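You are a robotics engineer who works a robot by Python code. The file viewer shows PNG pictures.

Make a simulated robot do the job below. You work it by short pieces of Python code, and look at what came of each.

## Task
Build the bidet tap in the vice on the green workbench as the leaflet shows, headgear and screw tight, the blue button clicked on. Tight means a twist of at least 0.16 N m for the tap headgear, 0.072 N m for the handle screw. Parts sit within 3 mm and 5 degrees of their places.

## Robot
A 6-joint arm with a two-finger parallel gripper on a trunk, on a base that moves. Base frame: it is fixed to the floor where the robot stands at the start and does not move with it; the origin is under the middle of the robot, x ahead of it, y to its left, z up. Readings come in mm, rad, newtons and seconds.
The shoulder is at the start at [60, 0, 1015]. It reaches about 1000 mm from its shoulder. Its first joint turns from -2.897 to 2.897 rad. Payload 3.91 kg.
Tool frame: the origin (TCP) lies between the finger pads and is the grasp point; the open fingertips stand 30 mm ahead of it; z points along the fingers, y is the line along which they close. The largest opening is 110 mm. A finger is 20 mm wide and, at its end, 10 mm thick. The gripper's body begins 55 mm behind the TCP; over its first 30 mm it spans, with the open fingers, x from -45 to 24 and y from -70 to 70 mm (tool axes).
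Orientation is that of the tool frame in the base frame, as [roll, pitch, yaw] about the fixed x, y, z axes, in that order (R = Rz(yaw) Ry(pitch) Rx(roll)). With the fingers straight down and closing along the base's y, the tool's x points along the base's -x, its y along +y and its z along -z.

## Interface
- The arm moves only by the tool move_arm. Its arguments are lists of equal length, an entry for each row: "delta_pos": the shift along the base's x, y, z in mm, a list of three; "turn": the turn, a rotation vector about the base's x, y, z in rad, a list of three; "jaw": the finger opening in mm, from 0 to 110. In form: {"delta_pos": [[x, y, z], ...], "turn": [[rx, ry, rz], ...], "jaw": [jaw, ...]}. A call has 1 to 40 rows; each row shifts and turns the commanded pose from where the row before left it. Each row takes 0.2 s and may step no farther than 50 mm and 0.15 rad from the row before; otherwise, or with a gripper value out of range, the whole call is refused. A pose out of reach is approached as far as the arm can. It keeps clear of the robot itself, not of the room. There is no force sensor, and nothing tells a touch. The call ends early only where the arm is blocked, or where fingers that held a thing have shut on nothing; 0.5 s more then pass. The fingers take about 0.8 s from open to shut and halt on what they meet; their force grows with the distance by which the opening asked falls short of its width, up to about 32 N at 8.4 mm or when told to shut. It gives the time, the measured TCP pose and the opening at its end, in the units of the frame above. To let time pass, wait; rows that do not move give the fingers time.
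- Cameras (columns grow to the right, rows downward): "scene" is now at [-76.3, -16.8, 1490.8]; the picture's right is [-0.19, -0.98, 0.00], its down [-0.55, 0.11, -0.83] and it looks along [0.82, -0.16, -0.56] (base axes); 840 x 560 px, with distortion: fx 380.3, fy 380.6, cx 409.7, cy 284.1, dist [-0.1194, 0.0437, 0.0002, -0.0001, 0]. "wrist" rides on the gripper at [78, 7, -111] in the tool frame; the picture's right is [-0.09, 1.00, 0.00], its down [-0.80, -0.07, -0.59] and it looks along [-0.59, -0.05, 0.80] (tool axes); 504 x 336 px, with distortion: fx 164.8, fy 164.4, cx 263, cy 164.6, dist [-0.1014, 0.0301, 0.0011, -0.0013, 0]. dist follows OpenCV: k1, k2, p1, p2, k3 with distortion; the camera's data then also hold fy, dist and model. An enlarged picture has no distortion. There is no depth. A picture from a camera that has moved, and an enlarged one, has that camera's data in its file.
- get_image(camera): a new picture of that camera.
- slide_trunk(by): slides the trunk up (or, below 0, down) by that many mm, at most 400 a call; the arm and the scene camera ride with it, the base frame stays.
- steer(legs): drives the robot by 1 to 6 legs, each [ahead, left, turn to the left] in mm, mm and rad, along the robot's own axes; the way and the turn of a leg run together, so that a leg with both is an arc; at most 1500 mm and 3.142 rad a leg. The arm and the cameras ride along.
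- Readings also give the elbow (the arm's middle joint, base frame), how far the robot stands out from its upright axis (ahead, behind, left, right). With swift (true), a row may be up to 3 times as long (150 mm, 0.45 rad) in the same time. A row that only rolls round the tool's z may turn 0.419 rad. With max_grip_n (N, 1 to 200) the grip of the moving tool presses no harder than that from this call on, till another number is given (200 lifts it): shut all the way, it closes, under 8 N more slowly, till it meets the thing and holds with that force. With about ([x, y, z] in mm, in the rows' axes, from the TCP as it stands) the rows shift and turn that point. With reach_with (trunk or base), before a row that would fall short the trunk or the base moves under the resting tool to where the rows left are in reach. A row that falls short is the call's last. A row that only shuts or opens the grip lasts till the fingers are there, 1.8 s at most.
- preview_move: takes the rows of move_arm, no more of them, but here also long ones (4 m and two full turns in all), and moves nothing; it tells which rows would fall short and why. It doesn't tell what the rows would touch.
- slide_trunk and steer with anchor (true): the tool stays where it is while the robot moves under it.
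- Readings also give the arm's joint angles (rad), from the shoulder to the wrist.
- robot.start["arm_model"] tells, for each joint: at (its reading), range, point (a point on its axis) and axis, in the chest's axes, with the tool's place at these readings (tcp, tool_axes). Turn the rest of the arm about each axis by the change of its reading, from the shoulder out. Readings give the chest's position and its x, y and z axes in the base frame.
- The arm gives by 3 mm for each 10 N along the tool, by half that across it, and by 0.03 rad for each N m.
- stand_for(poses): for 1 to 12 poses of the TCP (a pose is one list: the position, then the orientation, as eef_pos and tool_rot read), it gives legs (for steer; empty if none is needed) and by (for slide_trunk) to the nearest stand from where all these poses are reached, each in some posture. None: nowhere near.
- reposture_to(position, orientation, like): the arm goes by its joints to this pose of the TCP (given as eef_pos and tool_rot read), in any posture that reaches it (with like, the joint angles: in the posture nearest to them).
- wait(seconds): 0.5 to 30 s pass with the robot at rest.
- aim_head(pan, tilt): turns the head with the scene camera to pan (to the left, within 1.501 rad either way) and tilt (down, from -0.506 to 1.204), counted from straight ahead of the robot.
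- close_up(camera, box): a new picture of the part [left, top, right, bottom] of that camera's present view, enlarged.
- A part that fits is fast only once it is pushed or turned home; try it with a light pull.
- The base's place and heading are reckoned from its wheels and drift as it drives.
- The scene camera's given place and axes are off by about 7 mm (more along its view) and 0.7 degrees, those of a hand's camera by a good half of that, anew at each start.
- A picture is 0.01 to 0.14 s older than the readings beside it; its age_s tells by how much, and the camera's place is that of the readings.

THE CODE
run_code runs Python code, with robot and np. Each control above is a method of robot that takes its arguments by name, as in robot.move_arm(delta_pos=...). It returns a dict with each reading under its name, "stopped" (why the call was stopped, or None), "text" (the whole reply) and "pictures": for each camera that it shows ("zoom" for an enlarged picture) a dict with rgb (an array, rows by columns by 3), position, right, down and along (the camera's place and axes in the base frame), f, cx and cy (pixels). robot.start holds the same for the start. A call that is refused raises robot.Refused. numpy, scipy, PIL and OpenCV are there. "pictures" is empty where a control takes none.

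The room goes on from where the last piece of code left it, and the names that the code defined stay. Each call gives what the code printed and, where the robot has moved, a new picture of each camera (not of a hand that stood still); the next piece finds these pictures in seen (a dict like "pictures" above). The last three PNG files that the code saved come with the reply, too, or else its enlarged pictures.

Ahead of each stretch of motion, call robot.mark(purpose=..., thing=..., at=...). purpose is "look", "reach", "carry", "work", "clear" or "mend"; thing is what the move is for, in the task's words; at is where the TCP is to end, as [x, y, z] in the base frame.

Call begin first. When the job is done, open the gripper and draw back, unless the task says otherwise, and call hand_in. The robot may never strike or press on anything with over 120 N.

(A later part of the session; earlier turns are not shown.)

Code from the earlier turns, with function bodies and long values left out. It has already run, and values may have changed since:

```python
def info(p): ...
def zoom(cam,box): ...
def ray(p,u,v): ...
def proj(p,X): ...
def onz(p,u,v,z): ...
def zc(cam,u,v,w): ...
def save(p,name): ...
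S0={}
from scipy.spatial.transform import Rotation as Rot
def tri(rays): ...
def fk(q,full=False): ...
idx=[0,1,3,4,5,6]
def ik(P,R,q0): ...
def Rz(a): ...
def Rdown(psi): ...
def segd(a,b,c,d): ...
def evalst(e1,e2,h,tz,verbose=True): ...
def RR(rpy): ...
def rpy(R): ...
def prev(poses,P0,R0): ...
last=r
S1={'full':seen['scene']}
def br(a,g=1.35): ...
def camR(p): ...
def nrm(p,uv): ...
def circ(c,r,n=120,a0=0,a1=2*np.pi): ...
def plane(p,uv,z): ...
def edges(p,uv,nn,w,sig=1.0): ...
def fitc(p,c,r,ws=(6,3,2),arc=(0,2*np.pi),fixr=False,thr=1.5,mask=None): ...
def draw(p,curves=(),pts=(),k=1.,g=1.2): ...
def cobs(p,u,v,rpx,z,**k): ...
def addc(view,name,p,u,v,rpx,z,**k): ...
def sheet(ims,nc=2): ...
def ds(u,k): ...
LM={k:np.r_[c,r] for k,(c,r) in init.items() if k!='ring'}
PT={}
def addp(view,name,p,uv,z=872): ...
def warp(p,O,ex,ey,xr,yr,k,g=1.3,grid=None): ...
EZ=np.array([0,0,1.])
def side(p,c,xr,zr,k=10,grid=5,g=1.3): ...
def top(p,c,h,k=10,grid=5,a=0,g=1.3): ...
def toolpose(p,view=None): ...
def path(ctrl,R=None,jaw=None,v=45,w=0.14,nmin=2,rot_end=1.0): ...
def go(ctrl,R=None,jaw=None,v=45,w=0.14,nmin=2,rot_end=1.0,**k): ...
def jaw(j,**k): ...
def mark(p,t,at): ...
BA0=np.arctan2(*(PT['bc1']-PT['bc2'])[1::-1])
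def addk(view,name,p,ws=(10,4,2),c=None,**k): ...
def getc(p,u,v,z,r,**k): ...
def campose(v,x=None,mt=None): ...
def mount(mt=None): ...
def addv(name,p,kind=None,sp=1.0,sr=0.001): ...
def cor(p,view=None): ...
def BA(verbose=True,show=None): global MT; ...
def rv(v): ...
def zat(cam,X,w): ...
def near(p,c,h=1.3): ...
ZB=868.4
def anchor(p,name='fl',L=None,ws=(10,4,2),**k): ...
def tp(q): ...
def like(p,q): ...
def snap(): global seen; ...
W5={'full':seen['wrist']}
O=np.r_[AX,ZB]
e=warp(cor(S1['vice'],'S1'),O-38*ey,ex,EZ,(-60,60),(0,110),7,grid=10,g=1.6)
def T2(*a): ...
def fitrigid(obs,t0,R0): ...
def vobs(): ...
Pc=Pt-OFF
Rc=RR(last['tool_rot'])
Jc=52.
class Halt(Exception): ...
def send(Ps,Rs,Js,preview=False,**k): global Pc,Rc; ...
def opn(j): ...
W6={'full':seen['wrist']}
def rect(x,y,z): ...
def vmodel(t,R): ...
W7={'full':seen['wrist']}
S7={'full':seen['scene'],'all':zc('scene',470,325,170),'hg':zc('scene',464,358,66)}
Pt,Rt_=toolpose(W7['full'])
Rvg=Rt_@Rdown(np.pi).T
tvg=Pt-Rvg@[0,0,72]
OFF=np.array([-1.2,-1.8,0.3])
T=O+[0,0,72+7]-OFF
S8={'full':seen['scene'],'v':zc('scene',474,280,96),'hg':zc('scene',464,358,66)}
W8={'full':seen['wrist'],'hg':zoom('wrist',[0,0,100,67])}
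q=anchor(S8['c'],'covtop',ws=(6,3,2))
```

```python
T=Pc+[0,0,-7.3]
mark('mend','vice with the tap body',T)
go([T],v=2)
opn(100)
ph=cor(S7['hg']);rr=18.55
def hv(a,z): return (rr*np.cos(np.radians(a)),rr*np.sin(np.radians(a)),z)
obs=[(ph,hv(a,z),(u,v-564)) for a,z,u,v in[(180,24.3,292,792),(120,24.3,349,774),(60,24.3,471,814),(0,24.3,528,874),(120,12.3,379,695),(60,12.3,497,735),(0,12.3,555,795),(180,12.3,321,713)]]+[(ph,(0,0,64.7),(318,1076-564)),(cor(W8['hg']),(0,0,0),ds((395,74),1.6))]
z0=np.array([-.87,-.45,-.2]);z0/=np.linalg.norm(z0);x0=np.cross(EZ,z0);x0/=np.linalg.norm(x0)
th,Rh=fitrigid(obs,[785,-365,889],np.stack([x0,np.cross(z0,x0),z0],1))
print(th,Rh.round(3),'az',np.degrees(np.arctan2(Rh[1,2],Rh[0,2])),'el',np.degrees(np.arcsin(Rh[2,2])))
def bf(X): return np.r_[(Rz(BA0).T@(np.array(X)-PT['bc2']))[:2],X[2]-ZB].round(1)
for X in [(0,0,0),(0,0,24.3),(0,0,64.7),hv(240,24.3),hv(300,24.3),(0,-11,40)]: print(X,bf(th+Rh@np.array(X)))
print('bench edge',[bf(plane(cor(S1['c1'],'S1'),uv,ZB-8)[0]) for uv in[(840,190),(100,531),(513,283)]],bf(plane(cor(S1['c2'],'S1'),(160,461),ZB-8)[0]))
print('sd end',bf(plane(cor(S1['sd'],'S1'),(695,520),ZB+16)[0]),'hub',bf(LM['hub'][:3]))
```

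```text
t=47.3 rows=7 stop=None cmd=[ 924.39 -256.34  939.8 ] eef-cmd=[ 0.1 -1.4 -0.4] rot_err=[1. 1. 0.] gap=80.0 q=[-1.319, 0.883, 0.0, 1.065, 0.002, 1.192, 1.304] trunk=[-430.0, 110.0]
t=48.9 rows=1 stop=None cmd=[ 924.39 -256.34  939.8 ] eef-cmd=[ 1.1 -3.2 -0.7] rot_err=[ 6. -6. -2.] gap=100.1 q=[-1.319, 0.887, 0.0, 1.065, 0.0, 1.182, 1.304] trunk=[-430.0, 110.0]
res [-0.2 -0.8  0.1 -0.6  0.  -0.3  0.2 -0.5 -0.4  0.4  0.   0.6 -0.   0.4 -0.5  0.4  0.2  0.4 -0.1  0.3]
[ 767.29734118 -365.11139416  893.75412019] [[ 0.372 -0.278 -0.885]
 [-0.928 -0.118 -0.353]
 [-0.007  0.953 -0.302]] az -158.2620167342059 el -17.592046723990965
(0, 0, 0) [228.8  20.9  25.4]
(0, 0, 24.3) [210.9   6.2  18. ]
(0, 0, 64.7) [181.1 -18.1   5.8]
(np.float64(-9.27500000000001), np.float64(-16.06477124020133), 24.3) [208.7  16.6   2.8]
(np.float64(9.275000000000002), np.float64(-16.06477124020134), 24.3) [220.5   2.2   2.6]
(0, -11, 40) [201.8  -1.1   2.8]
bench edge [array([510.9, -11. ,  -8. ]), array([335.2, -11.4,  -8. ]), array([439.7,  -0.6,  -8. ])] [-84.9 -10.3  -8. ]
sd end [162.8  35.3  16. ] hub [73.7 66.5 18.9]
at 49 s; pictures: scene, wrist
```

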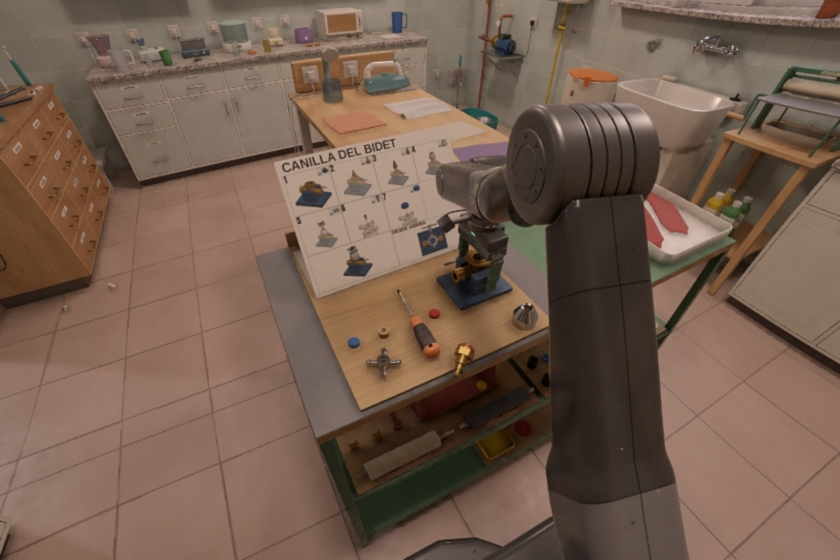

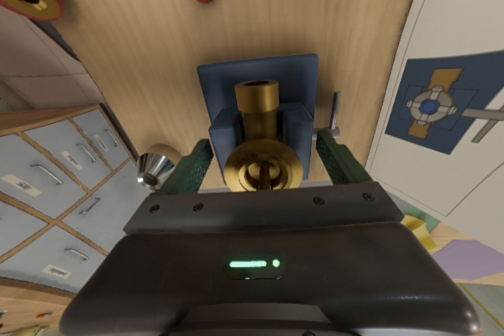

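```python
o_=ph['position'];th=th+(th-o_)*(2.7/(o_[2]-th[2]))
# screwdriver axis from shaft silhouettes
def shaft_line(p,A,B,r=2.5,w=None):
    P=A+(B-A)*np.linspace(0,1,30)[:,None];d=(B-A)/np.linalg.norm(B-A)
    n=np.cross(d,P[15]-p['position']);n/=np.linalg.norm(n)
    return warp(p,A,d,n,(-5,210),(-24,24),7,grid=10)
A=PT['sdtip'];B=PT['bc2']+Rz(BA0)@[163,33,17]
save(np.vstack([shaft_line(p,A,B) for p in(cor(S0['sd'],'S0'),cor(S1['sd'],'S1'),cor(W6['sd']),cor(W5['sd'],'W5'))]),'a.png')
BASE=np.array([476.3,-723.5,1015.]);RB=Rz(-.323)
def IK(P,R,q0): return ik(RB.T@(np.array(P)-BASE),RB.T@R,q0)
def FK(q):
    p,r=fk(q);return RB@p+BASE,RB@r
def Rtilt(az,th_,camup):
    z=np.array([np.cos(az)*np.cos(th_),np.sin(az)*np.cos(th_),-np.sin(th_)]);y=np.array([-np.sin(az),np.cos(az),0])*(-1 if camup else 1)
    return np.stack([np.cross(y,z),y,z],1)
azh=np.arctan2(-Rh[1,2],-Rh[0,2]);Rp=Rtilt(azh,np.radians(48),False);print(Rp.round(2))
hc=th+Rh@[0,0,18.3];Pp=hc+Rp[:,2]*(6-30)
qp,e=IK(Pp,Rp,last['joint angles']);print(Pp,qp.round(2),e)
for az in (22,35,50):
    Rs_=Rtilt(np.radians(az),np.radians(90-48-17.6),True);Ps_=PT['bc2']+Rz(BA0)@[265,50,18]-Rs_[:,2]*24
    q0=qp.copy();q0[6]-=3;print(az,*IK(Ps_,Rs_,q0))
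```

```text
Traceback (most recent call last):
  File "code43", line 8, in <module>
    save(np.vstack([shaft_line(p,A,B) for p in(cor(S0['sd'],'S0'),cor(S1['sd'],'S1'),cor(W6['sd']),cor(W5['sd'],'W5'))]),'a.png')
                                                                                                       ~~^^^^^^
KeyError: 'sd'
at 49 s; pictures: none, as the robot has not moved
```

```python
save(np.vstack([shaft_line(p,A,B) for p in(cor(S0['sd'],'S0'),cor(S1['sd'],'S1'),cor(W6['sd']),cor(W5['all'],'W5'))]),'a.png')
BASE=np.array([476.3,-723.5,1015.]);RB=Rz(-.323)
def IK(P,R,q0): return ik(RB.T@(np.array(P)-BASE),RB.T@R,q0)
def FK(q):
    p,r=fk(q);return RB@p+BASE,RB@r
def Rtilt(az,th_,camup):
    z=np.array([np.cos(az)*np.cos(th_),np.sin(az)*np.cos(th_),-np.sin(th_)]);y=np.array([-np.sin(az),np.cos(az),0])*(-1 if camup else 1)
    return np.stack([np.cross(y,z),y,z],1)
azh=np.arctan2(-Rh[1,2],-Rh[0,2]);Rp=Rtilt(azh,np.radians(48),False);print(Rp.round(2))
hc=th+Rh@[0,0,18.3];Pp=hc+Rp[:,2]*(6-30)
qp,e=IK(Pp,Rp,last['joint angles']);print(Pp,qp.round(2),e)
for az in (22,35,50):
    Rs_=Rtilt(np.radians(az),np.radians(90-48-17.6),True);Ps_=PT['bc2']+Rz(BA0)@[265,50,18]-Rs_[:,2]*24
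    q0=qp.copy();q0[6]-=3;print(az,*IK(Ps_,Rs_,q0))
```

```text
[[-0.69 -0.37  0.62]
 [-0.28  0.93  0.25]
 [-0.67  0.   -0.74]]
[ 738.00804198 -376.39510539  903.35864839] [-1.59  0.61  0.    2.22 -1.91  0.58  2.71] 2.4257032810692727e-13
22 [-1.49980439  0.84194272  0.          2.18983607 -2.30835026  1.06857973 -0.09004254] 2.921055436958279e-13
35 [-1.31938694  0.83213642  0.          2.22720254 -2.73990737  1.06796383 -0.03593919] 3.3114994436033875e-13
50 [-1.28201957  0.81486405  0.          2.22404565 -2.86234     1.03161903 -0.10652613] 34.88116085971772
at 49 s; pictures: a.png
```

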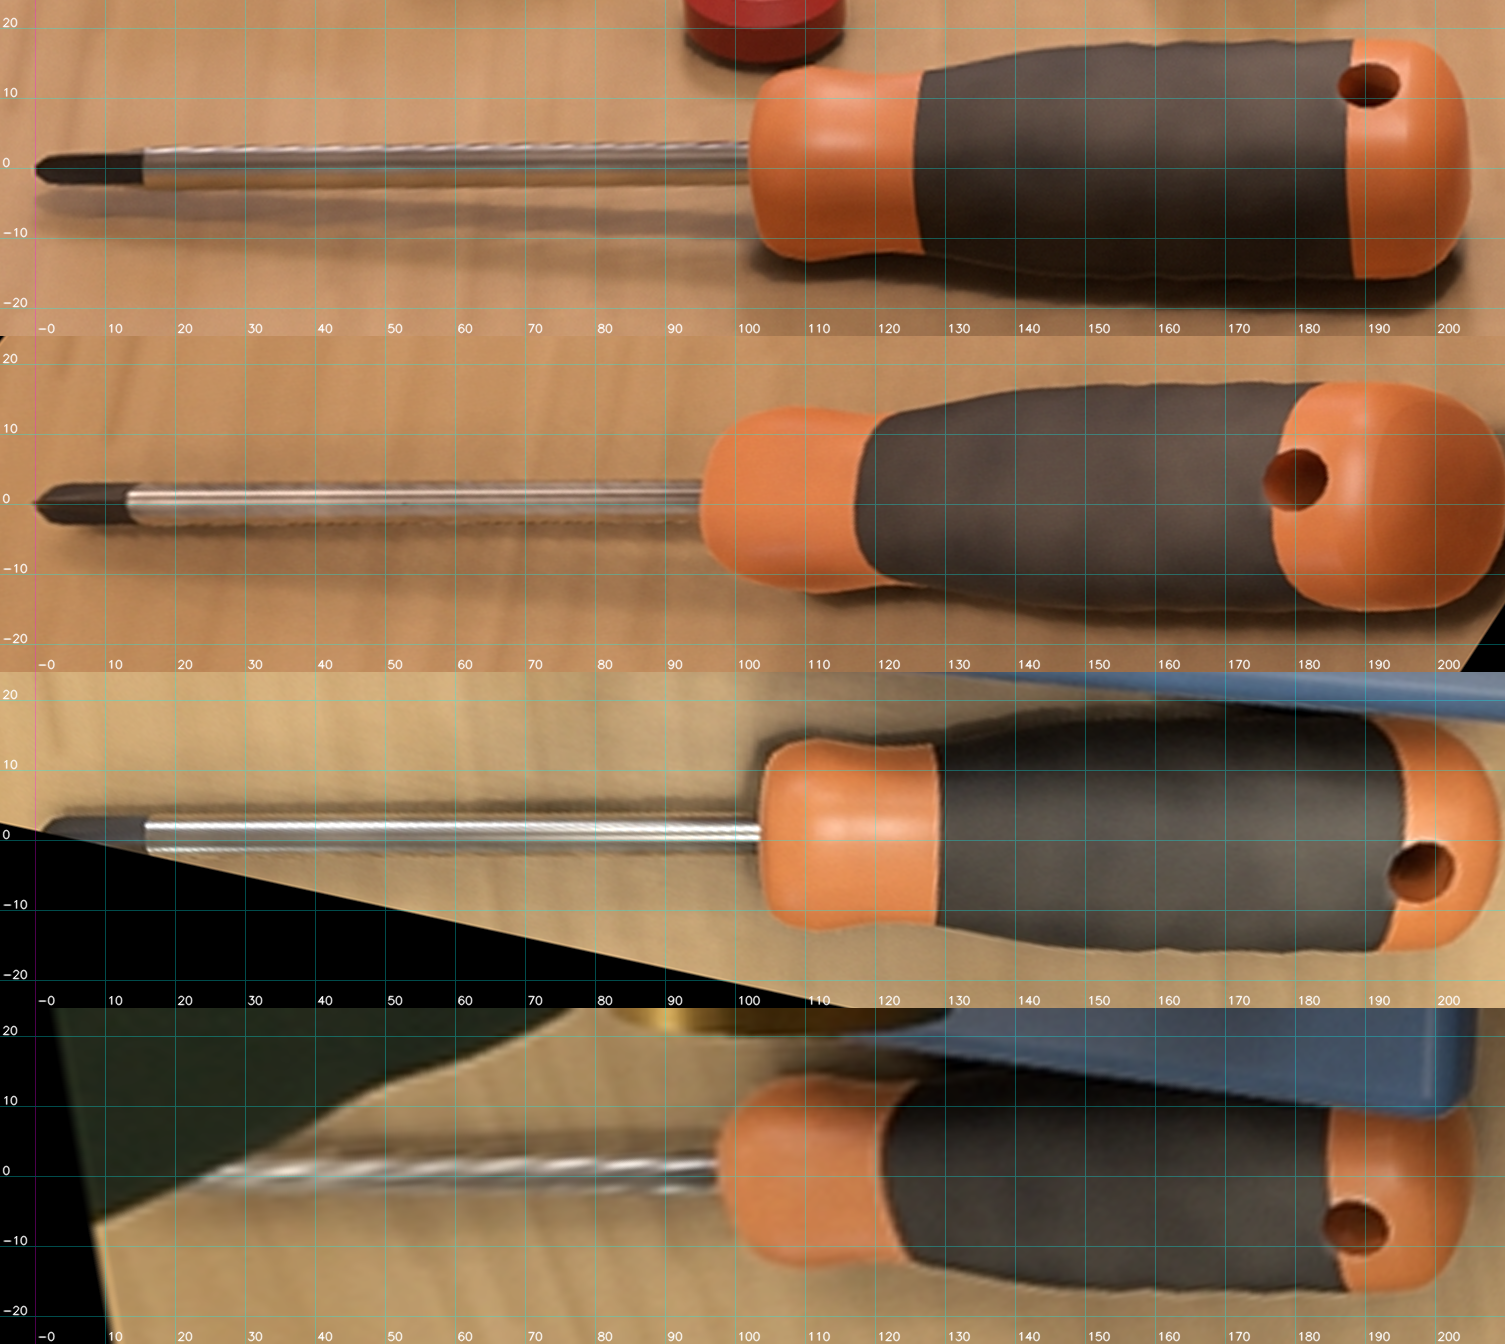

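```python
def box(x,y,z,n=7):
    g=np.stack(np.meshgrid(np.linspace(*x,n),np.linspace(*y,n),np.linspace(*z,2*n)),-1);return g.reshape(-1,3)
def hand(g):
    h=g/2
    f=np.concatenate([box((-10,10),(h,h+10),(10,30)),box((-10,10),(h,h+15),(-36,12)),box((-13,13),(h-2,h+18),(-55,-36))])
    return dict(fing=np.concatenate([f,f*[1,-1,1]]),body=box((-45,24),(-72,72),(-85,-55),15),cam=box((55,110),(-22,32),(-145,-92)))
SDA=PT['sdtip'].copy();SDd=(B+Rz(BA0)@[1.2,0,0.8]-A);SDd/=np.linalg.norm(SDd)
def dsd(X):
    s=(X-SDA)@SDd;r=np.linalg.norm(X-SDA-s[:,None]*SDd,axis=1)
    return np.hypot(np.maximum(np.abs(s-152)-43,0),np.maximum(r-7.5,0))-10
for g in(46,50):
  for back in(0,10,25):
    print(g,back,{k:(dsd(Pp-back*Rp[:,2]+v@Rp.T).min().round(1),((Pp-back*Rp[:,2]+v@Rp.T)[:,2].min()-ZB).round(1)) for k,v in hand(g).items()})
def sim(Ps,Rs,q):
    out=[]
    for P,R in zip(Ps,Rs):
        q,e=IK(P,R,q);out.append(np.r_[q[idx],e])
    return np.array(out).round(2)
def chain(*segs):
    """segs: (ctrl,R,jaw,kw) laid end to end"""
    global Pc,Rc,Jc
    keep=(Pc,Rc,Jc);A_,B_,C_=[],[],[]
    try:
        for ctrl,R,j,kw in segs:
            a,b,c=path(ctrl,R,j,**kw);A_+=a;B_+=b;C_+=c;Pc,Rc,Jc=a[-1],b[-1],c[-1]
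    finally: Pc,Rc,Jc=keep
    return A_,B_,C_
Tpre=Pp-42*Rp[:,2]-OFF;U=Pc+[0,0,78]
rows=chain(([U],None,None,dict(v=30)),([U+[-40,-25,25],Tpre-60*Rp[:,2],Tpre],Rp,48,dict(v=35,w=.09)))
print(sim(rows[0],rows[1],last['joint angles']));print(send(*rows,preview=True))
```

```text
46 0 {'fing': (np.float64(3.9), np.float64(6.0)), 'body': (np.float64(49.1), np.float64(59.8)), 'cam': (np.float64(98.7), np.float64(29.7))}
46 10 {'fing': (np.float64(7.2), np.float64(13.4)), 'body': (np.float64(59.1), np.float64(67.2)), 'cam': (np.float64(107.6), np.float64(37.2))}
46 25 {'fing': (np.float64(10.5), np.float64(24.6)), 'body': (np.float64(74.1), np.float64(78.4)), 'cam': (np.float64(121.3), np.float64(48.3))}
50 0 {'fing': (np.float64(2.0), np.float64(6.0)), 'body': (np.float64(49.1), np.float64(59.8)), 'cam': (np.float64(98.7), np.float64(29.7))}
50 10 {'fing': (np.float64(5.4), np.float64(13.4)), 'body': (np.float64(59.1), np.float64(67.2)), 'cam': (np.float64(107.6), np.float64(37.2))}
50 25 {'fing': (np.float64(8.6), np.float64(24.6)), 'body': (np.float64(74.1), np.float64(78.4)), 'cam': (np.float64(121.3), np.float64(48.3))}
[[-1.32  0.89  1.04 -0.    1.22  1.3   0.  ]
 [-1.32  0.86  1.01 -0.    1.28  1.3   0.  ]
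 [-1.32  0.83  0.97 -0.    1.34  1.3   0.  ]
 [-1.32  0.82  0.96 -0.    1.36  1.3   0.  ]
 [-1.33  0.8   0.98 -0.01  1.35  1.3   0.  ]
 [-1.35  0.76  1.06 -0.04  1.29  1.3   0.  ]
 [-1.39  0.69  1.19 -0.1   1.2   1.3   0.  ]
 [-1.43  0.63  1.32 -0.17  1.1   1.32  0.  ]
 [-1.47  0.58  1.44 -0.24  1.    1.36  0.  ]
 [-1.52  0.53  1.56 -0.33  0.91  1.42  0.  ]
 [-1.57  0.49  1.68 -0.44  0.83  1.5   0.  ]
 [-1.62  0.46  1.8  -0.57  0.75  1.61  0.  ]
 [-1.67  0.43  1.91 -0.73  0.69  1.75  0.  ]
 [-1.71  0.42  2.02 -0.92  0.64  1.92  0.  ]
 [-1.74  0.42  2.13 -1.14  0.61  2.13  0.  ]
 [-1.75  0.45  2.22 -1.41  0.6   2.37  0.  ]
 [-1.72  0.49  2.25 -1.61  0.6   2.52  0.  ]
 [-1.7   0.51  2.25 -1.68  0.6   2.56  0.  ]]
every row is in reach
at 49 s; pictures: scene, wrist
```

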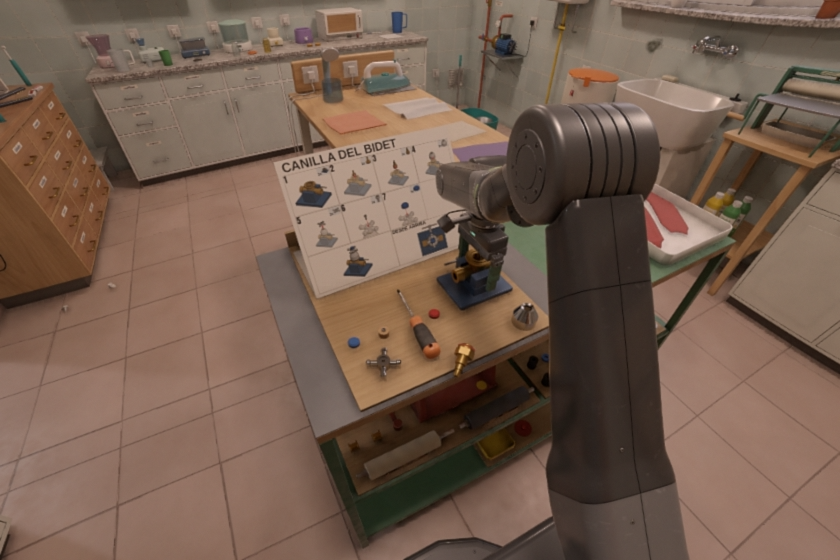

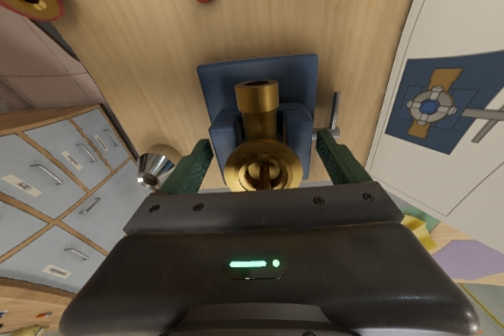

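```python
Ps,Rs,Js=rows;Js=[100]*7+[46]*(len(Js)-7)
mark('mend','tap headgear',Pp)
send(Ps,Rs,Js);
```

```text
t=53.6 rows=18 stop=None cmd=[ 713.1  -385.    934.27] eef-cmd=[-1.1 -2.2 -0.8] rot_err=[4. 1. 6.] gap=45.4 q=[-1.691, 0.503, 0.0, 2.262, -1.705, 0.595, 2.574] trunk=[-430.0, 110.0]
at 54 s; pictures: scene, wrist
```

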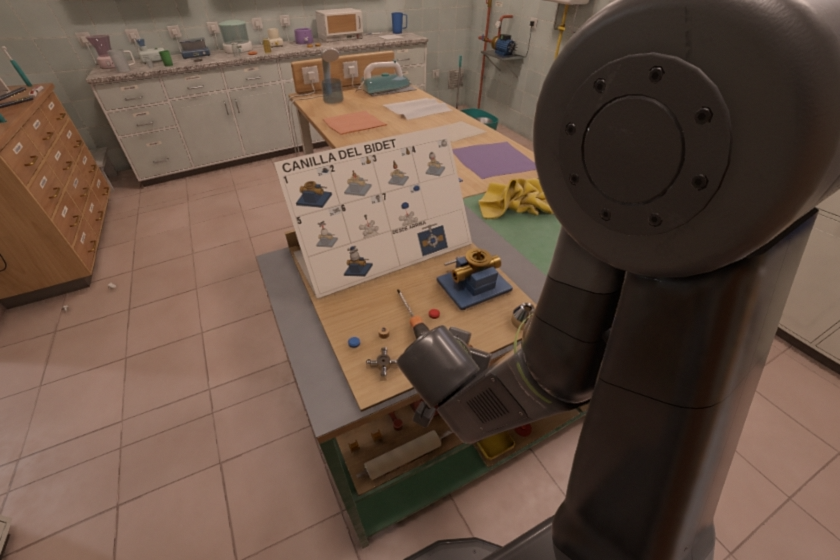

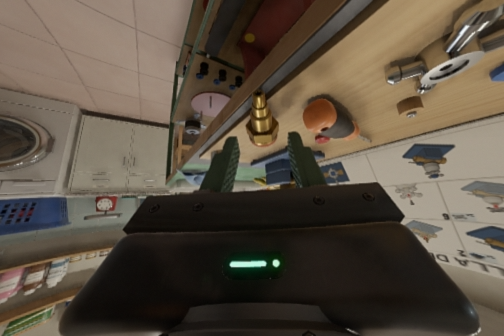

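```python
W9={'full':seen['wrist'],'hg':zc('wrist',263,122,96),'sd':zc('wrist',332,120,96)};S9={'full':seen['scene'],'v':zc('scene',474,276,90)}
def hexl(z):
    V=np.array([hv(a,z) for a in range(0,420,60)]);t=np.linspace(0,1,14)[:,None];return np.concatenate([V[i]*(1-t)+V[i+1]*t for i in range(6)])
def hmodel(t,R): return [t+C@R.T for C in(hexl(24.3),hexl(12.3),circ([0,0,64.7],3.1,40),circ([0,0,39.3],11,60),circ([0,0,4],17,60),circ([0,0,0],11.3,60))]
save(sheet([draw(cor(W9['hg']),hmodel(th,Rh),k=2.5)[:,300:1000],draw(cor(S9['v']),vmodel(O,Rz(BA0)),g=1.5)]),'a.png')
save(draw(W9['hg'],k=2.5,g=1.5),'b.png')
```

```text
at 54 s; pictures: a.png, b.png
```

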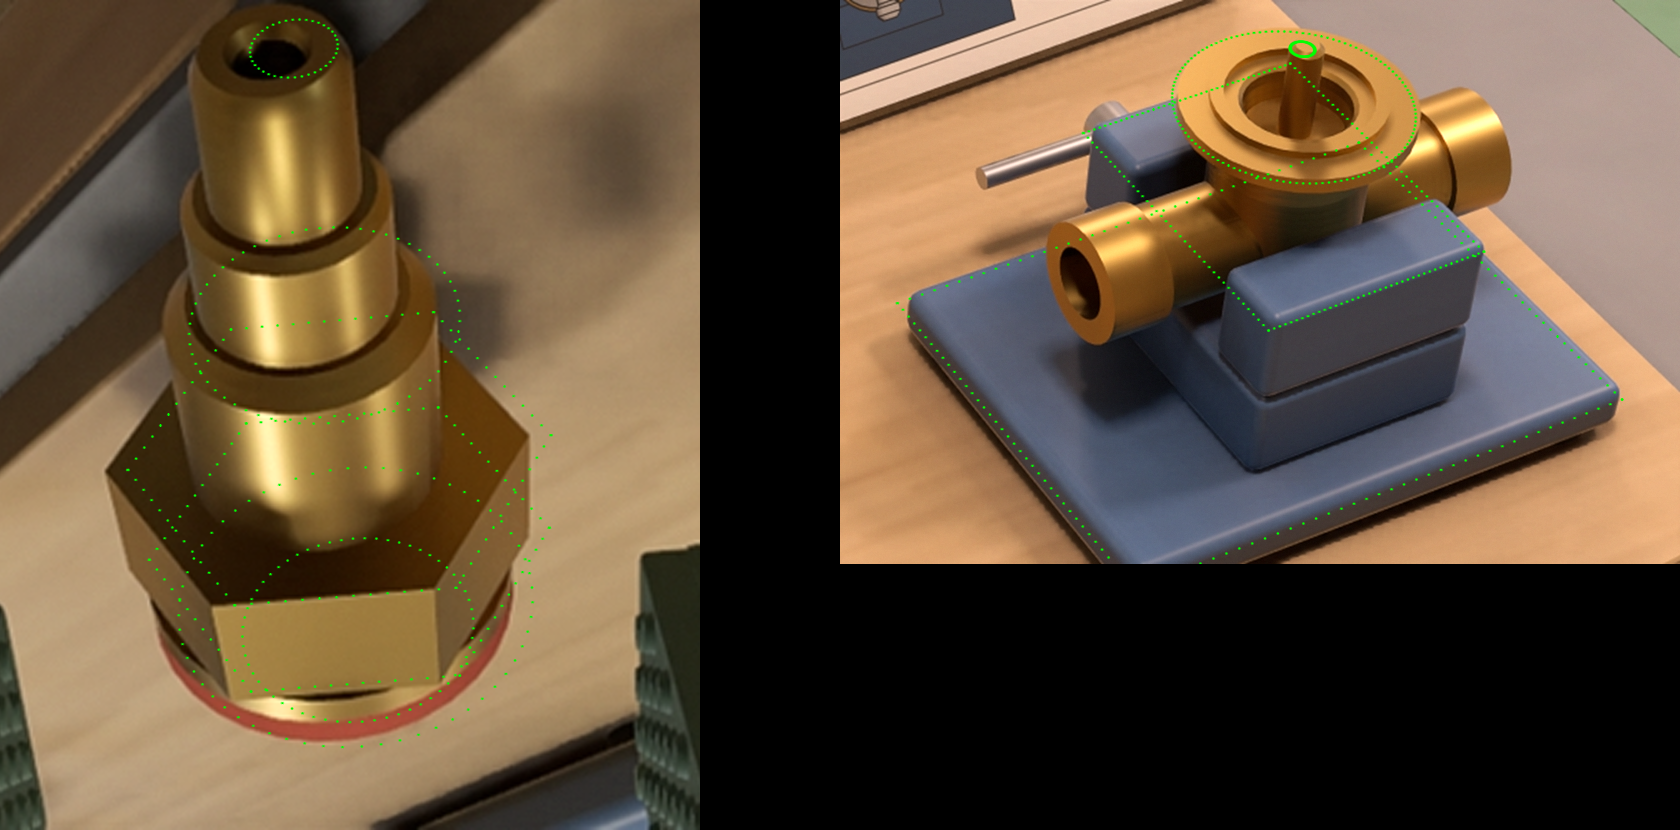

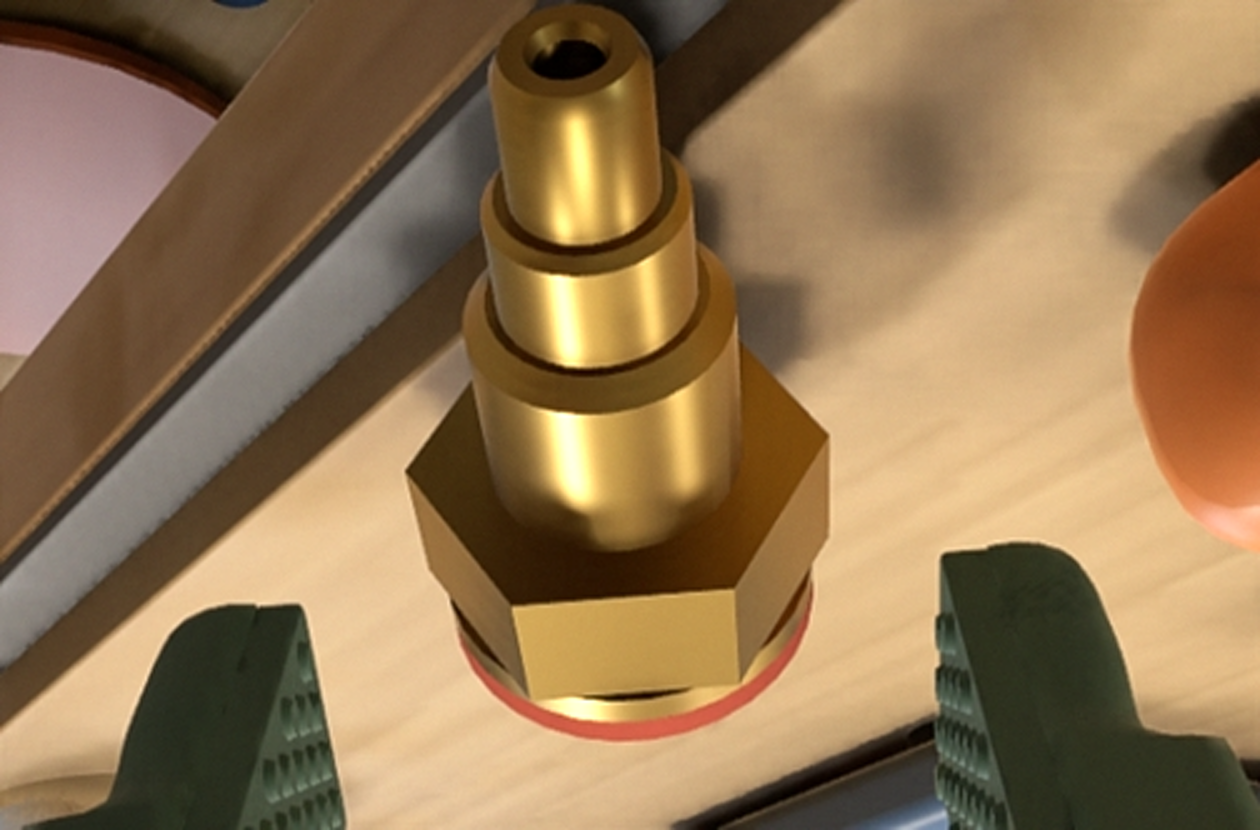

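```python
pw=cor(W9['hg'])
obs=[(pw,hv(a,z),ds((u,v),2.5)) for a,z,u,v in[(0,24.3,406,471),(60,24.3,512,606),(120,24.3,735,589),(180,24.3,829,435),(0,12.3,429,570),(60,12.3,528,700),(120,12.3,739,683),(180,12.3,829,536)]]+[(pw,(0,0,64.7),ds((568,49),2.5))]
th2,Rh2=fitrigid(obs,th,Rh);Pt,Rt_=toolpose(W9['full'])
print(th2-th,np.degrees(Rot.from_matrix(Rh2@Rh.T).as_rotvec()))
hc2=th2+Rh2@[0,0,18.3];d=Rt_.T@(hc2-Pt);print('hex centre in tool',d,'axis in tool',Rt_.T@Rh2[:,2])
step=Rt_@(d-[0,0,23.5]);print(step)
if np.linalg.norm(d-[0,0,66])<5:
    T=Pc+step;mark('mend','tap headgear',T)
    go([T-30*Rc[:,2],T],v=9)
```

```text
res [-0.   0.4  0.   0.2 -0.1  0.1  0.   0.5 -0.1 -0.3  0.2 -0.3 -0.  -0.2 -0.  -0.2 -0.  -0.3]
[ 0.35722909 -1.93189449  0.92648538] [ 0.23067562 -1.16288375 -0.19819799]
hex centre in tool [ 0.02408673 -0.81273278 64.9282634 ] axis in tool [ 0.91817456  0.00301166 -0.39616462]
[ 25.99526193   9.74903553 -30.75979172]
t=55.8 rows=8 stop=None cmd=[ 739.1  -375.25  903.51] eef-cmd=[-0.6 -1.4 -0.1] rot_err=[ 5. -1.  5.] gap=45.4 q=[-1.573, 0.609, 0.0, 2.229, -1.941, 0.576, 2.721] trunk=[-430.0, 110.0]
at 56 s; pictures: scene, wrist
```

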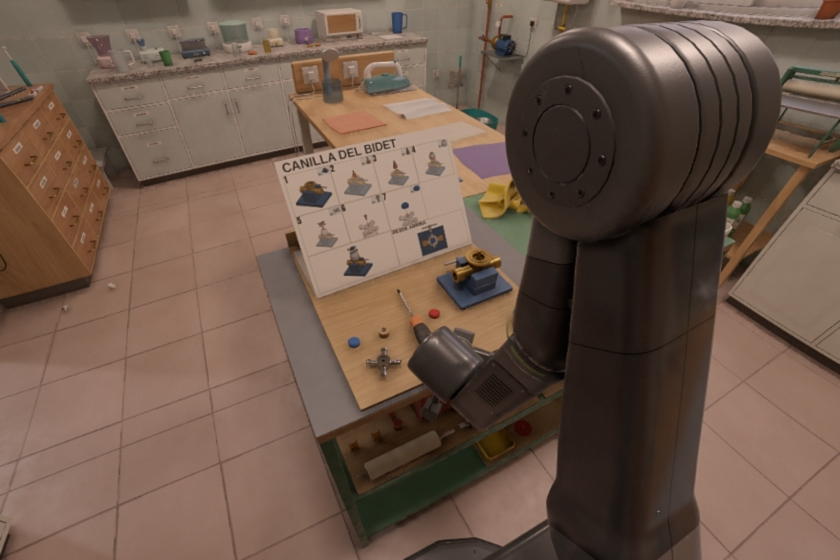

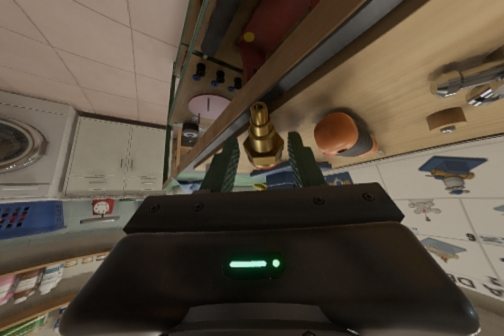

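```python
W10={'full':seen['wrist'],'hg':zc('wrist',263,135,114),'sd':zc('wrist',342,132,96)}
Pt,Rt_=toolpose(W10['full']);Rht=toolpose(W9['full'])[1].T@Rh2;tht=np.array([0,0,23.5])-Rht@[0,0,18.3]
save(draw(cor(W10['hg']),hmodel(Pt+Rt_@tht,Rt_@Rht),k=2.5,g=1.5),'a.png')
```

```text
at 56 s; pictures: a.png
```

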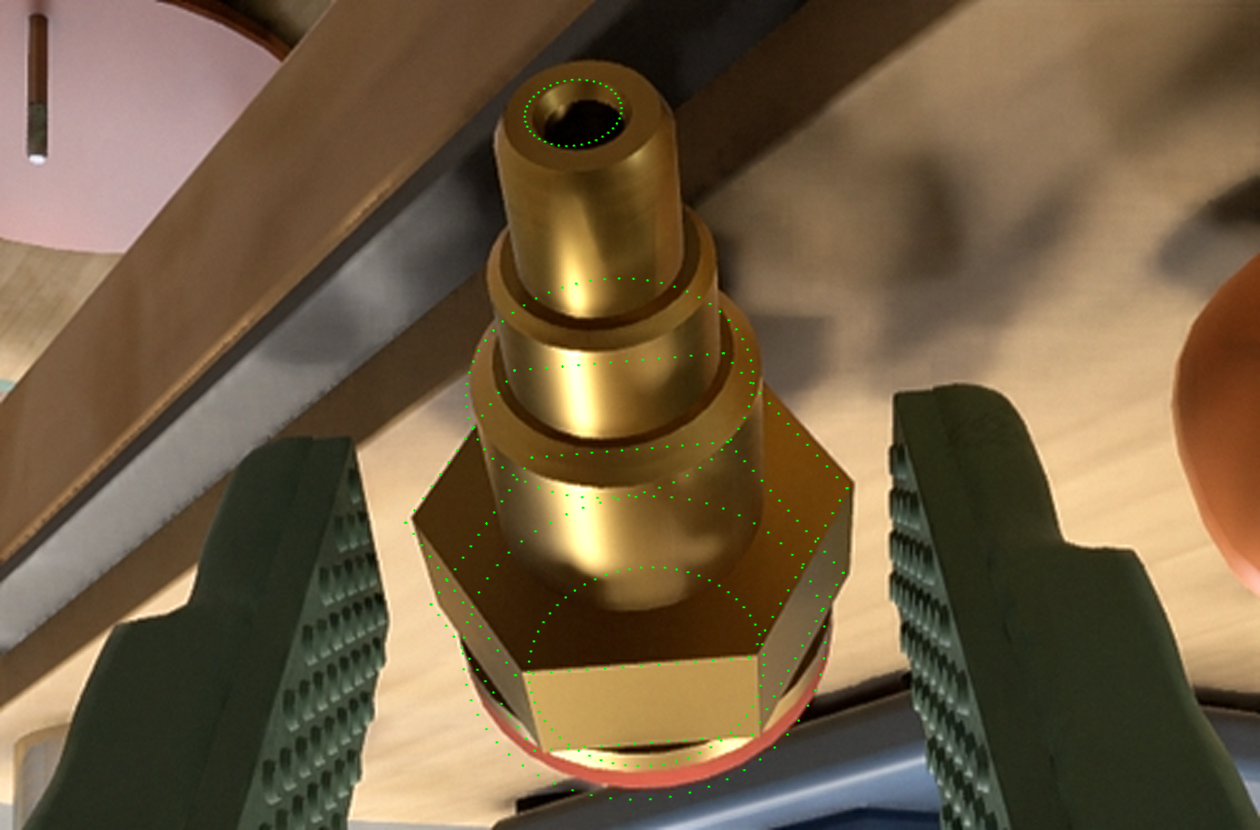

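```python
jaw(0,max_grip_n=20)
if 30<last['finger_gap']<39.5:
    T=Pc+Rz(BA0)@[28,18,42];mark('mend','tap headgear',T)
    go([Pc+[0,0,20],T],v=12)
```

```text
t=56.8 rows=1 stop=None cmd=[ 739.1  -375.25  903.51] eef-cmd=[ 0.3 -3.9  0.5] rot_err=[1. 0. 5.] gap=36.3 q=[-1.574, 0.607, 0.0, 2.227, -1.929, 0.574, 2.71] trunk=[-430.0, 110.0]
t=58.8 rows=8 stop=None cmd=[ 771.22 -366.53  945.51] eef-cmd=[ 1.5 -1.7 -0.7] rot_err=[2. 1. 6.] gap=36.3 q=[-1.531, 0.517, 0.0, 2.162, -1.726, 0.518, 2.428] trunk=[-430.0, 110.0]
at 59 s; pictures: scene, wrist
```

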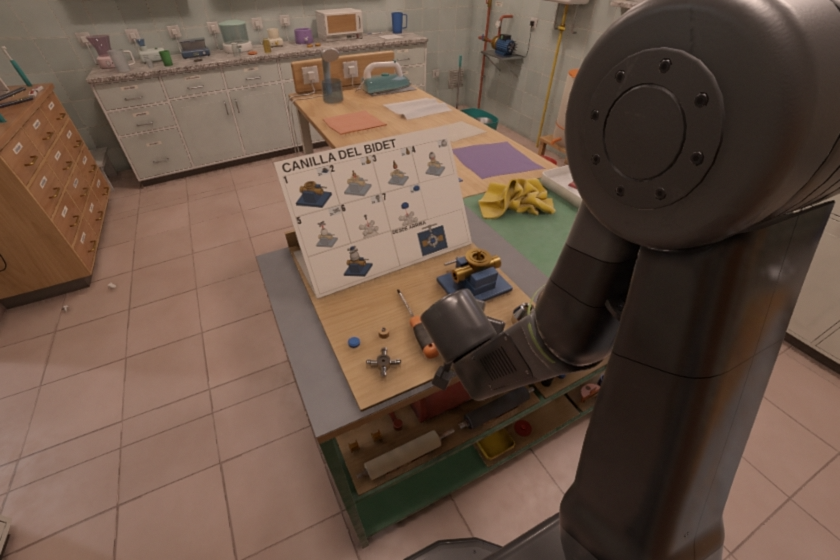

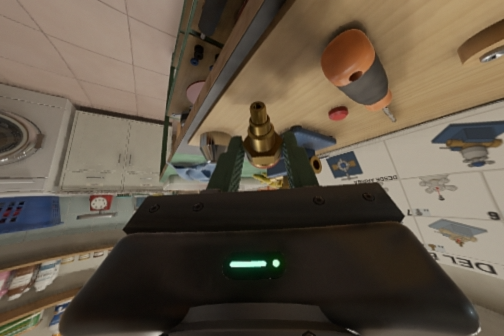

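```python
W11={'full':seen['wrist'],'hg':zc('wrist',263,135,114),'sd':zc('wrist',356,75,150)}
Pt,Rt_=toolpose(W11['full'])
save(draw(cor(W11['hg']),hmodel(Pt+Rt_@tht,Rt_@Rht),k=2.5,g=1.7),'a.png')
save(sheet([draw(W11['sd'],k=1.6,g=1.5),draw(W10['sd'],k=1.6,g=1.5)]),'b.png')
Rs_=Rtilt(np.radians(30),np.arcsin(.396),True);print((Rs_@Rht).round(3))
HG0=PT['bc2']+Rz(BA0)@[303,45,0];HG0[2]=ZB
Ps_=HG0-Rs_@tht
print({k:(dsd(Ps_+v@Rs_.T).min().round(1),((Ps_+v@Rs_.T)[:,2].min()-ZB).round(1)) for k,v in hand(52).items()})
def rollpath(ctrl,R1,roll,n,jw=None,re=1.):
    """swing plus a chosen roll about the tool's z"""
    Ps,_,Js=path(ctrl,None,jw,v=1e9,nmin=n)
    i=np.arange(n)+.5;d=np.minimum(1,np.minimum(i,n-i)/2.5);u=np.minimum(1,np.cumsum(d)/d.sum()/re)
    sw=Rot.from_matrix(R1@(Rc@Rz(roll)).T).as_rotvec()
    return Ps,[rv(sw*a)@Rc@Rz(roll*a) for a in u],Js
T=Ps_+[0,0,8]-OFF
rows=rollpath([Pc+[15,0,40],T+[0,0,90],T],Rs_,-np.pi,26,re=.97)
print(sim(rows[0],rows[1],last['joint angles'])[::2]);print(send(*rows,preview=True))
H=np.concatenate(list(hand(37).values()))
def overboard(X):
    b=(X-PT['bc2'])@Rz(BA0);m=b[:,1]>-14;return (X[m,2].min()-ZB).round(0)
print([(dsd(P+H@R.T).min().round(0),overboard(P+H@R.T)) for P,R in zip(rows[0],rows[1])])
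```

```text
[[-0.503 -0.864  0.001]
 [ 0.864 -0.503 -0.003]
 [ 0.003 -0.     1.   ]]
{'fing': (np.float64(45.3), np.float64(6.5)), 'body': (np.float64(12.5), np.float64(8.1)), 'cam': (np.float64(108.3), np.float64(114.5))}
[[-1.54  0.52  2.16 -1.71  0.53  2.39  0.  ]
 [-1.53  0.51  2.16 -1.76  0.54  2.2   0.  ]
 [-1.5   0.49  2.17 -1.83  0.55  1.95  0.  ]
 [-1.47  0.48  2.17 -1.92  0.56  1.72  0.  ]
 [-1.43  0.48  2.18 -2.03  0.56  1.51  0.  ]
 [-1.38  0.5   2.18 -2.17  0.58  1.32  0.  ]
 [-1.34  0.53  2.18 -2.31  0.62  1.15  0.  ]
 [-1.31  0.57  2.19 -2.42  0.68  0.96  0.  ]
 [-1.29  0.62  2.19 -2.51  0.75  0.76  0.  ]
 [-1.28  0.67  2.2  -2.59  0.83  0.54  0.  ]
 [-1.26  0.72  2.2  -2.64  0.91  0.31  0.  ]
 [-1.26  0.78  2.2  -2.69  1.    0.07  0.  ]
 [-1.25  0.82  2.2  -2.71  1.05 -0.06  0.  ]]
every row is in reach
[(np.float64(47.0), np.float64(49.0)), (np.float64(48.0), np.float64(50.0)), (np.float64(51.0), np.float64(53.0)), (np.float64(54.0), np.float64(55.0)), (np.float64(58.0), np.float64(57.0)), (np.float64(62.0), np.float64(60.0)), (np.float64(68.0), np.float64(62.0)), (np.float64(72.0), np.float64(63.0)), (np.float64(71.0), np.float64(64.0)), (np.float64(67.0), np.float64(63.0)), (np.float64(60.0), np.float64(61.0)), (np.float64(55.0), np.float64(59.0)), (np.float64(54.0), np.float64(55.0)), (np.float64(57.0), np.float64(50.0)), (np.float64(63.0), np.float64(45.0)), (np.float64(68.0), np.float64(40.0)), (np.float64(69.0), np.float64(36.0)), (np.float64(67.0), np.float64(32.0)), (np.float64(61.0), np.float64(29.0)), (np.float64(52.0), np.float64(26.0)), (np.float64(40.0), np.float64(23.0)), (np.float64(25.0), np.float64(21.0)), (np.float64(14.0), np.float64(20.0)), (np.float64(11.0), np.float64(18.0)), (np.float64(11.0), np.float64(15.0)), (np.float64(11.0),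 np.float64(14.0))]
at 59 s; pictures: scene, wrist, a.png, b.png
```

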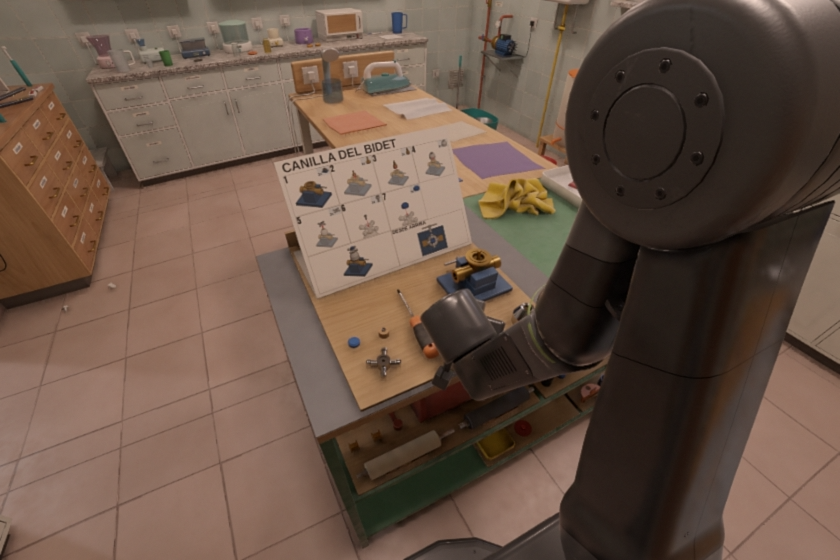

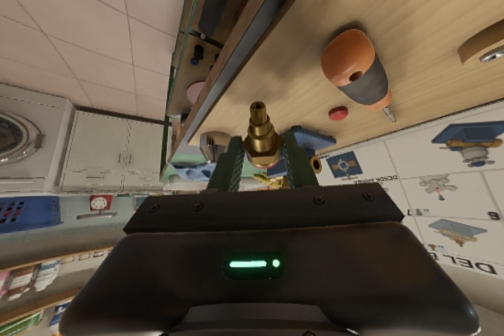

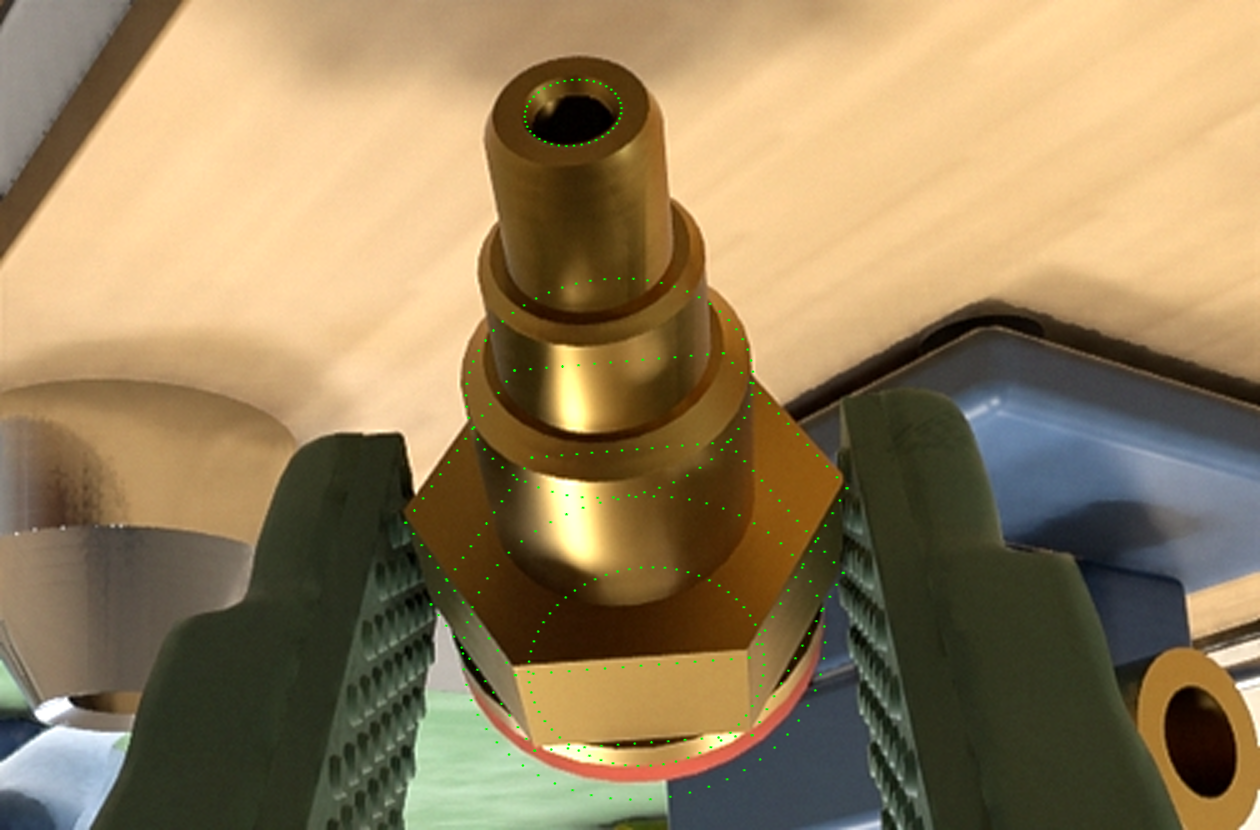

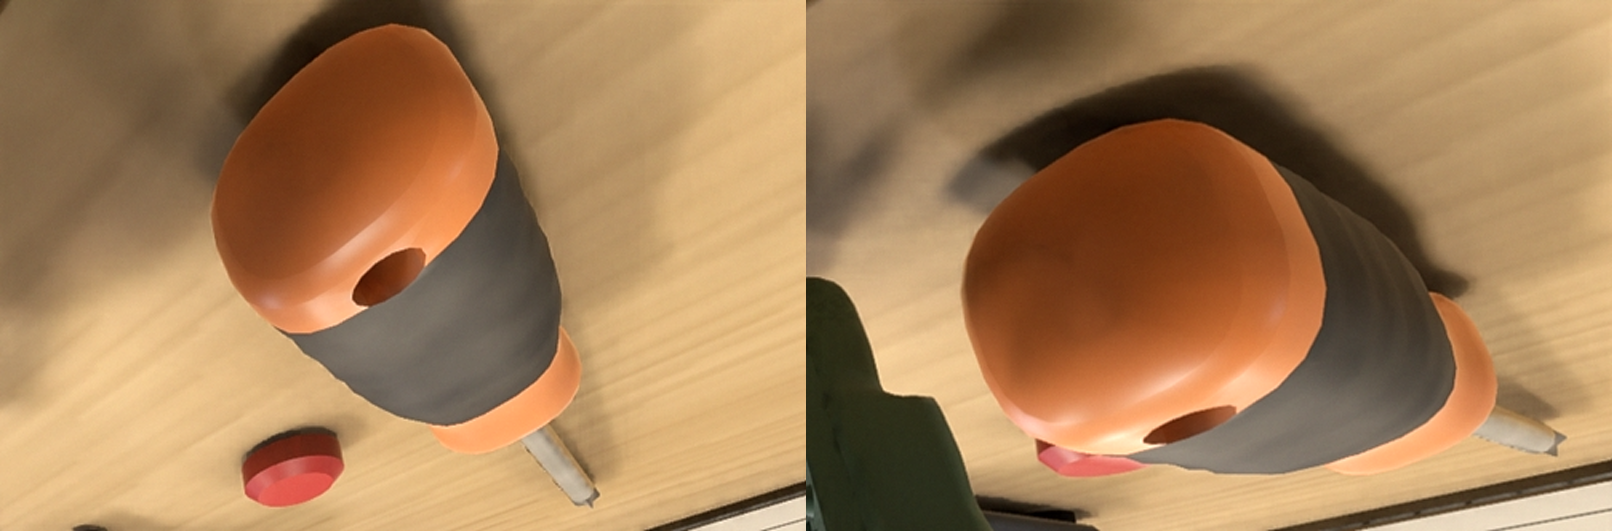

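```python
OFF=np.array([0.,-2.,0.])
T=Ps_+[0,0,12]-OFF
rows=rollpath([Pc+[15,0,40],T+[0,0,90],T],Rs_,-np.pi,26,re=.97)
mark('mend','tap headgear',Ps_)
send(*rows);
```

```text
t=64.4 rows=26 stop=None cmd=[ 826.64 -373.31  908.01] eef-cmd=[ 0.1 -1.9 -1.1] rot_err=[-0. -0. -5.] gap=36.3 q=[-1.255, 0.805, 0.0, 2.21, -2.704, 1.049, -0.058] trunk=[-430.0, 110.0]
at 64 s; pictures: scene, wrist
```

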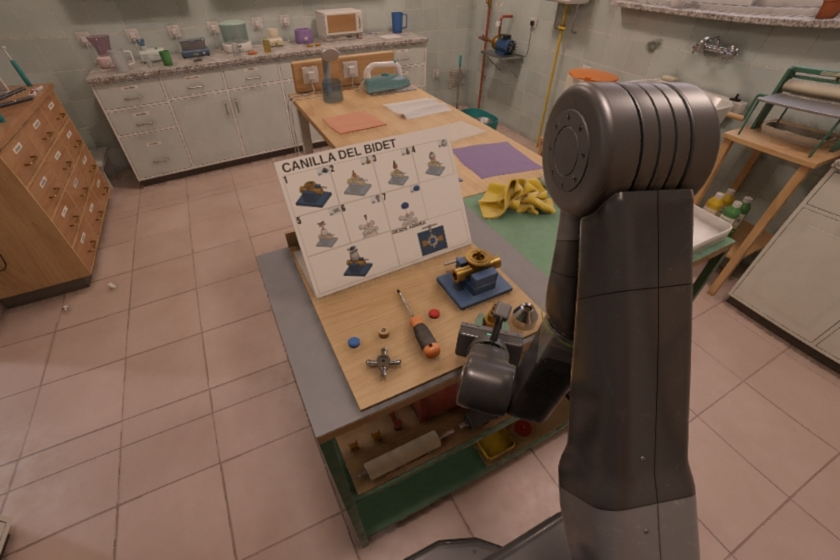

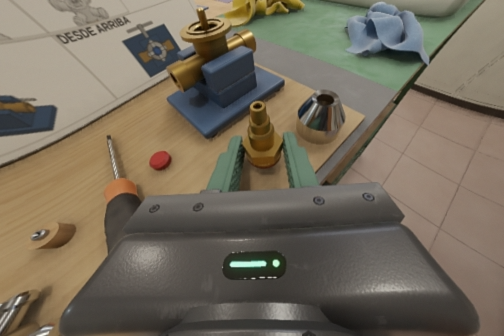

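```python
W12={'full':seen['wrist']};addv('W12',W12['full']);shown={}
for n in('holder','covtop'):
    W12[n]=zat('wrist',LM[n],84);addk('W12',n,W12[n],ws=(8,3,2),thr=.8)
W12['tip']=zat('wrist',PT['sdtip'],84);W12['v']=zat('wrist',LM['fl'],100)
Pt,Rt_=toolpose(W12['full']);h=(Pt+Rt_@tht)[2]-ZB;print('height',h)
if 9<h<14:
    T=Pc-[0,0,h+0.8];mark('mend','tap headgear',T)
    go([T],v=3);opn(52)
save(sheet([draw(p,pts=E,k=1.5) for p,E in shown.values()]+[draw(W12['tip'],k=1.5),draw(W12['v'],k=1.5)]),'a.png')
```

```text
W12 holder [-0.89 -0.06  0.  ] 11.03 115
W12 covtop [-1.   -0.17  0.  ] 13.44 107
height 12.308533475317404
t=66.0 rows=7 stop=None cmd=[ 826.64 -373.31  894.9 ] eef-cmd=[ 1.1 -1.9 -0.5] rot_err=[-0. -0. -4.] gap=36.3 q=[-1.253, 0.846, 0.0, 2.204, -2.714, 1.082, -0.04] trunk=[-430.0, 110.0]
t=67.2 rows=1 stop=None cmd=[ 826.64 -373.31  894.9 ] eef-cmd=[ 1.8 -3.  -0.8] rot_err=[ 0. -1. -5.] gap=51.6 q=[-1.251, 0.848, 0.0, 2.204, -2.716, 1.084, -0.04] trunk=[-430.0, 110.0]
at 67 s; pictures: scene, wrist, a.png
```

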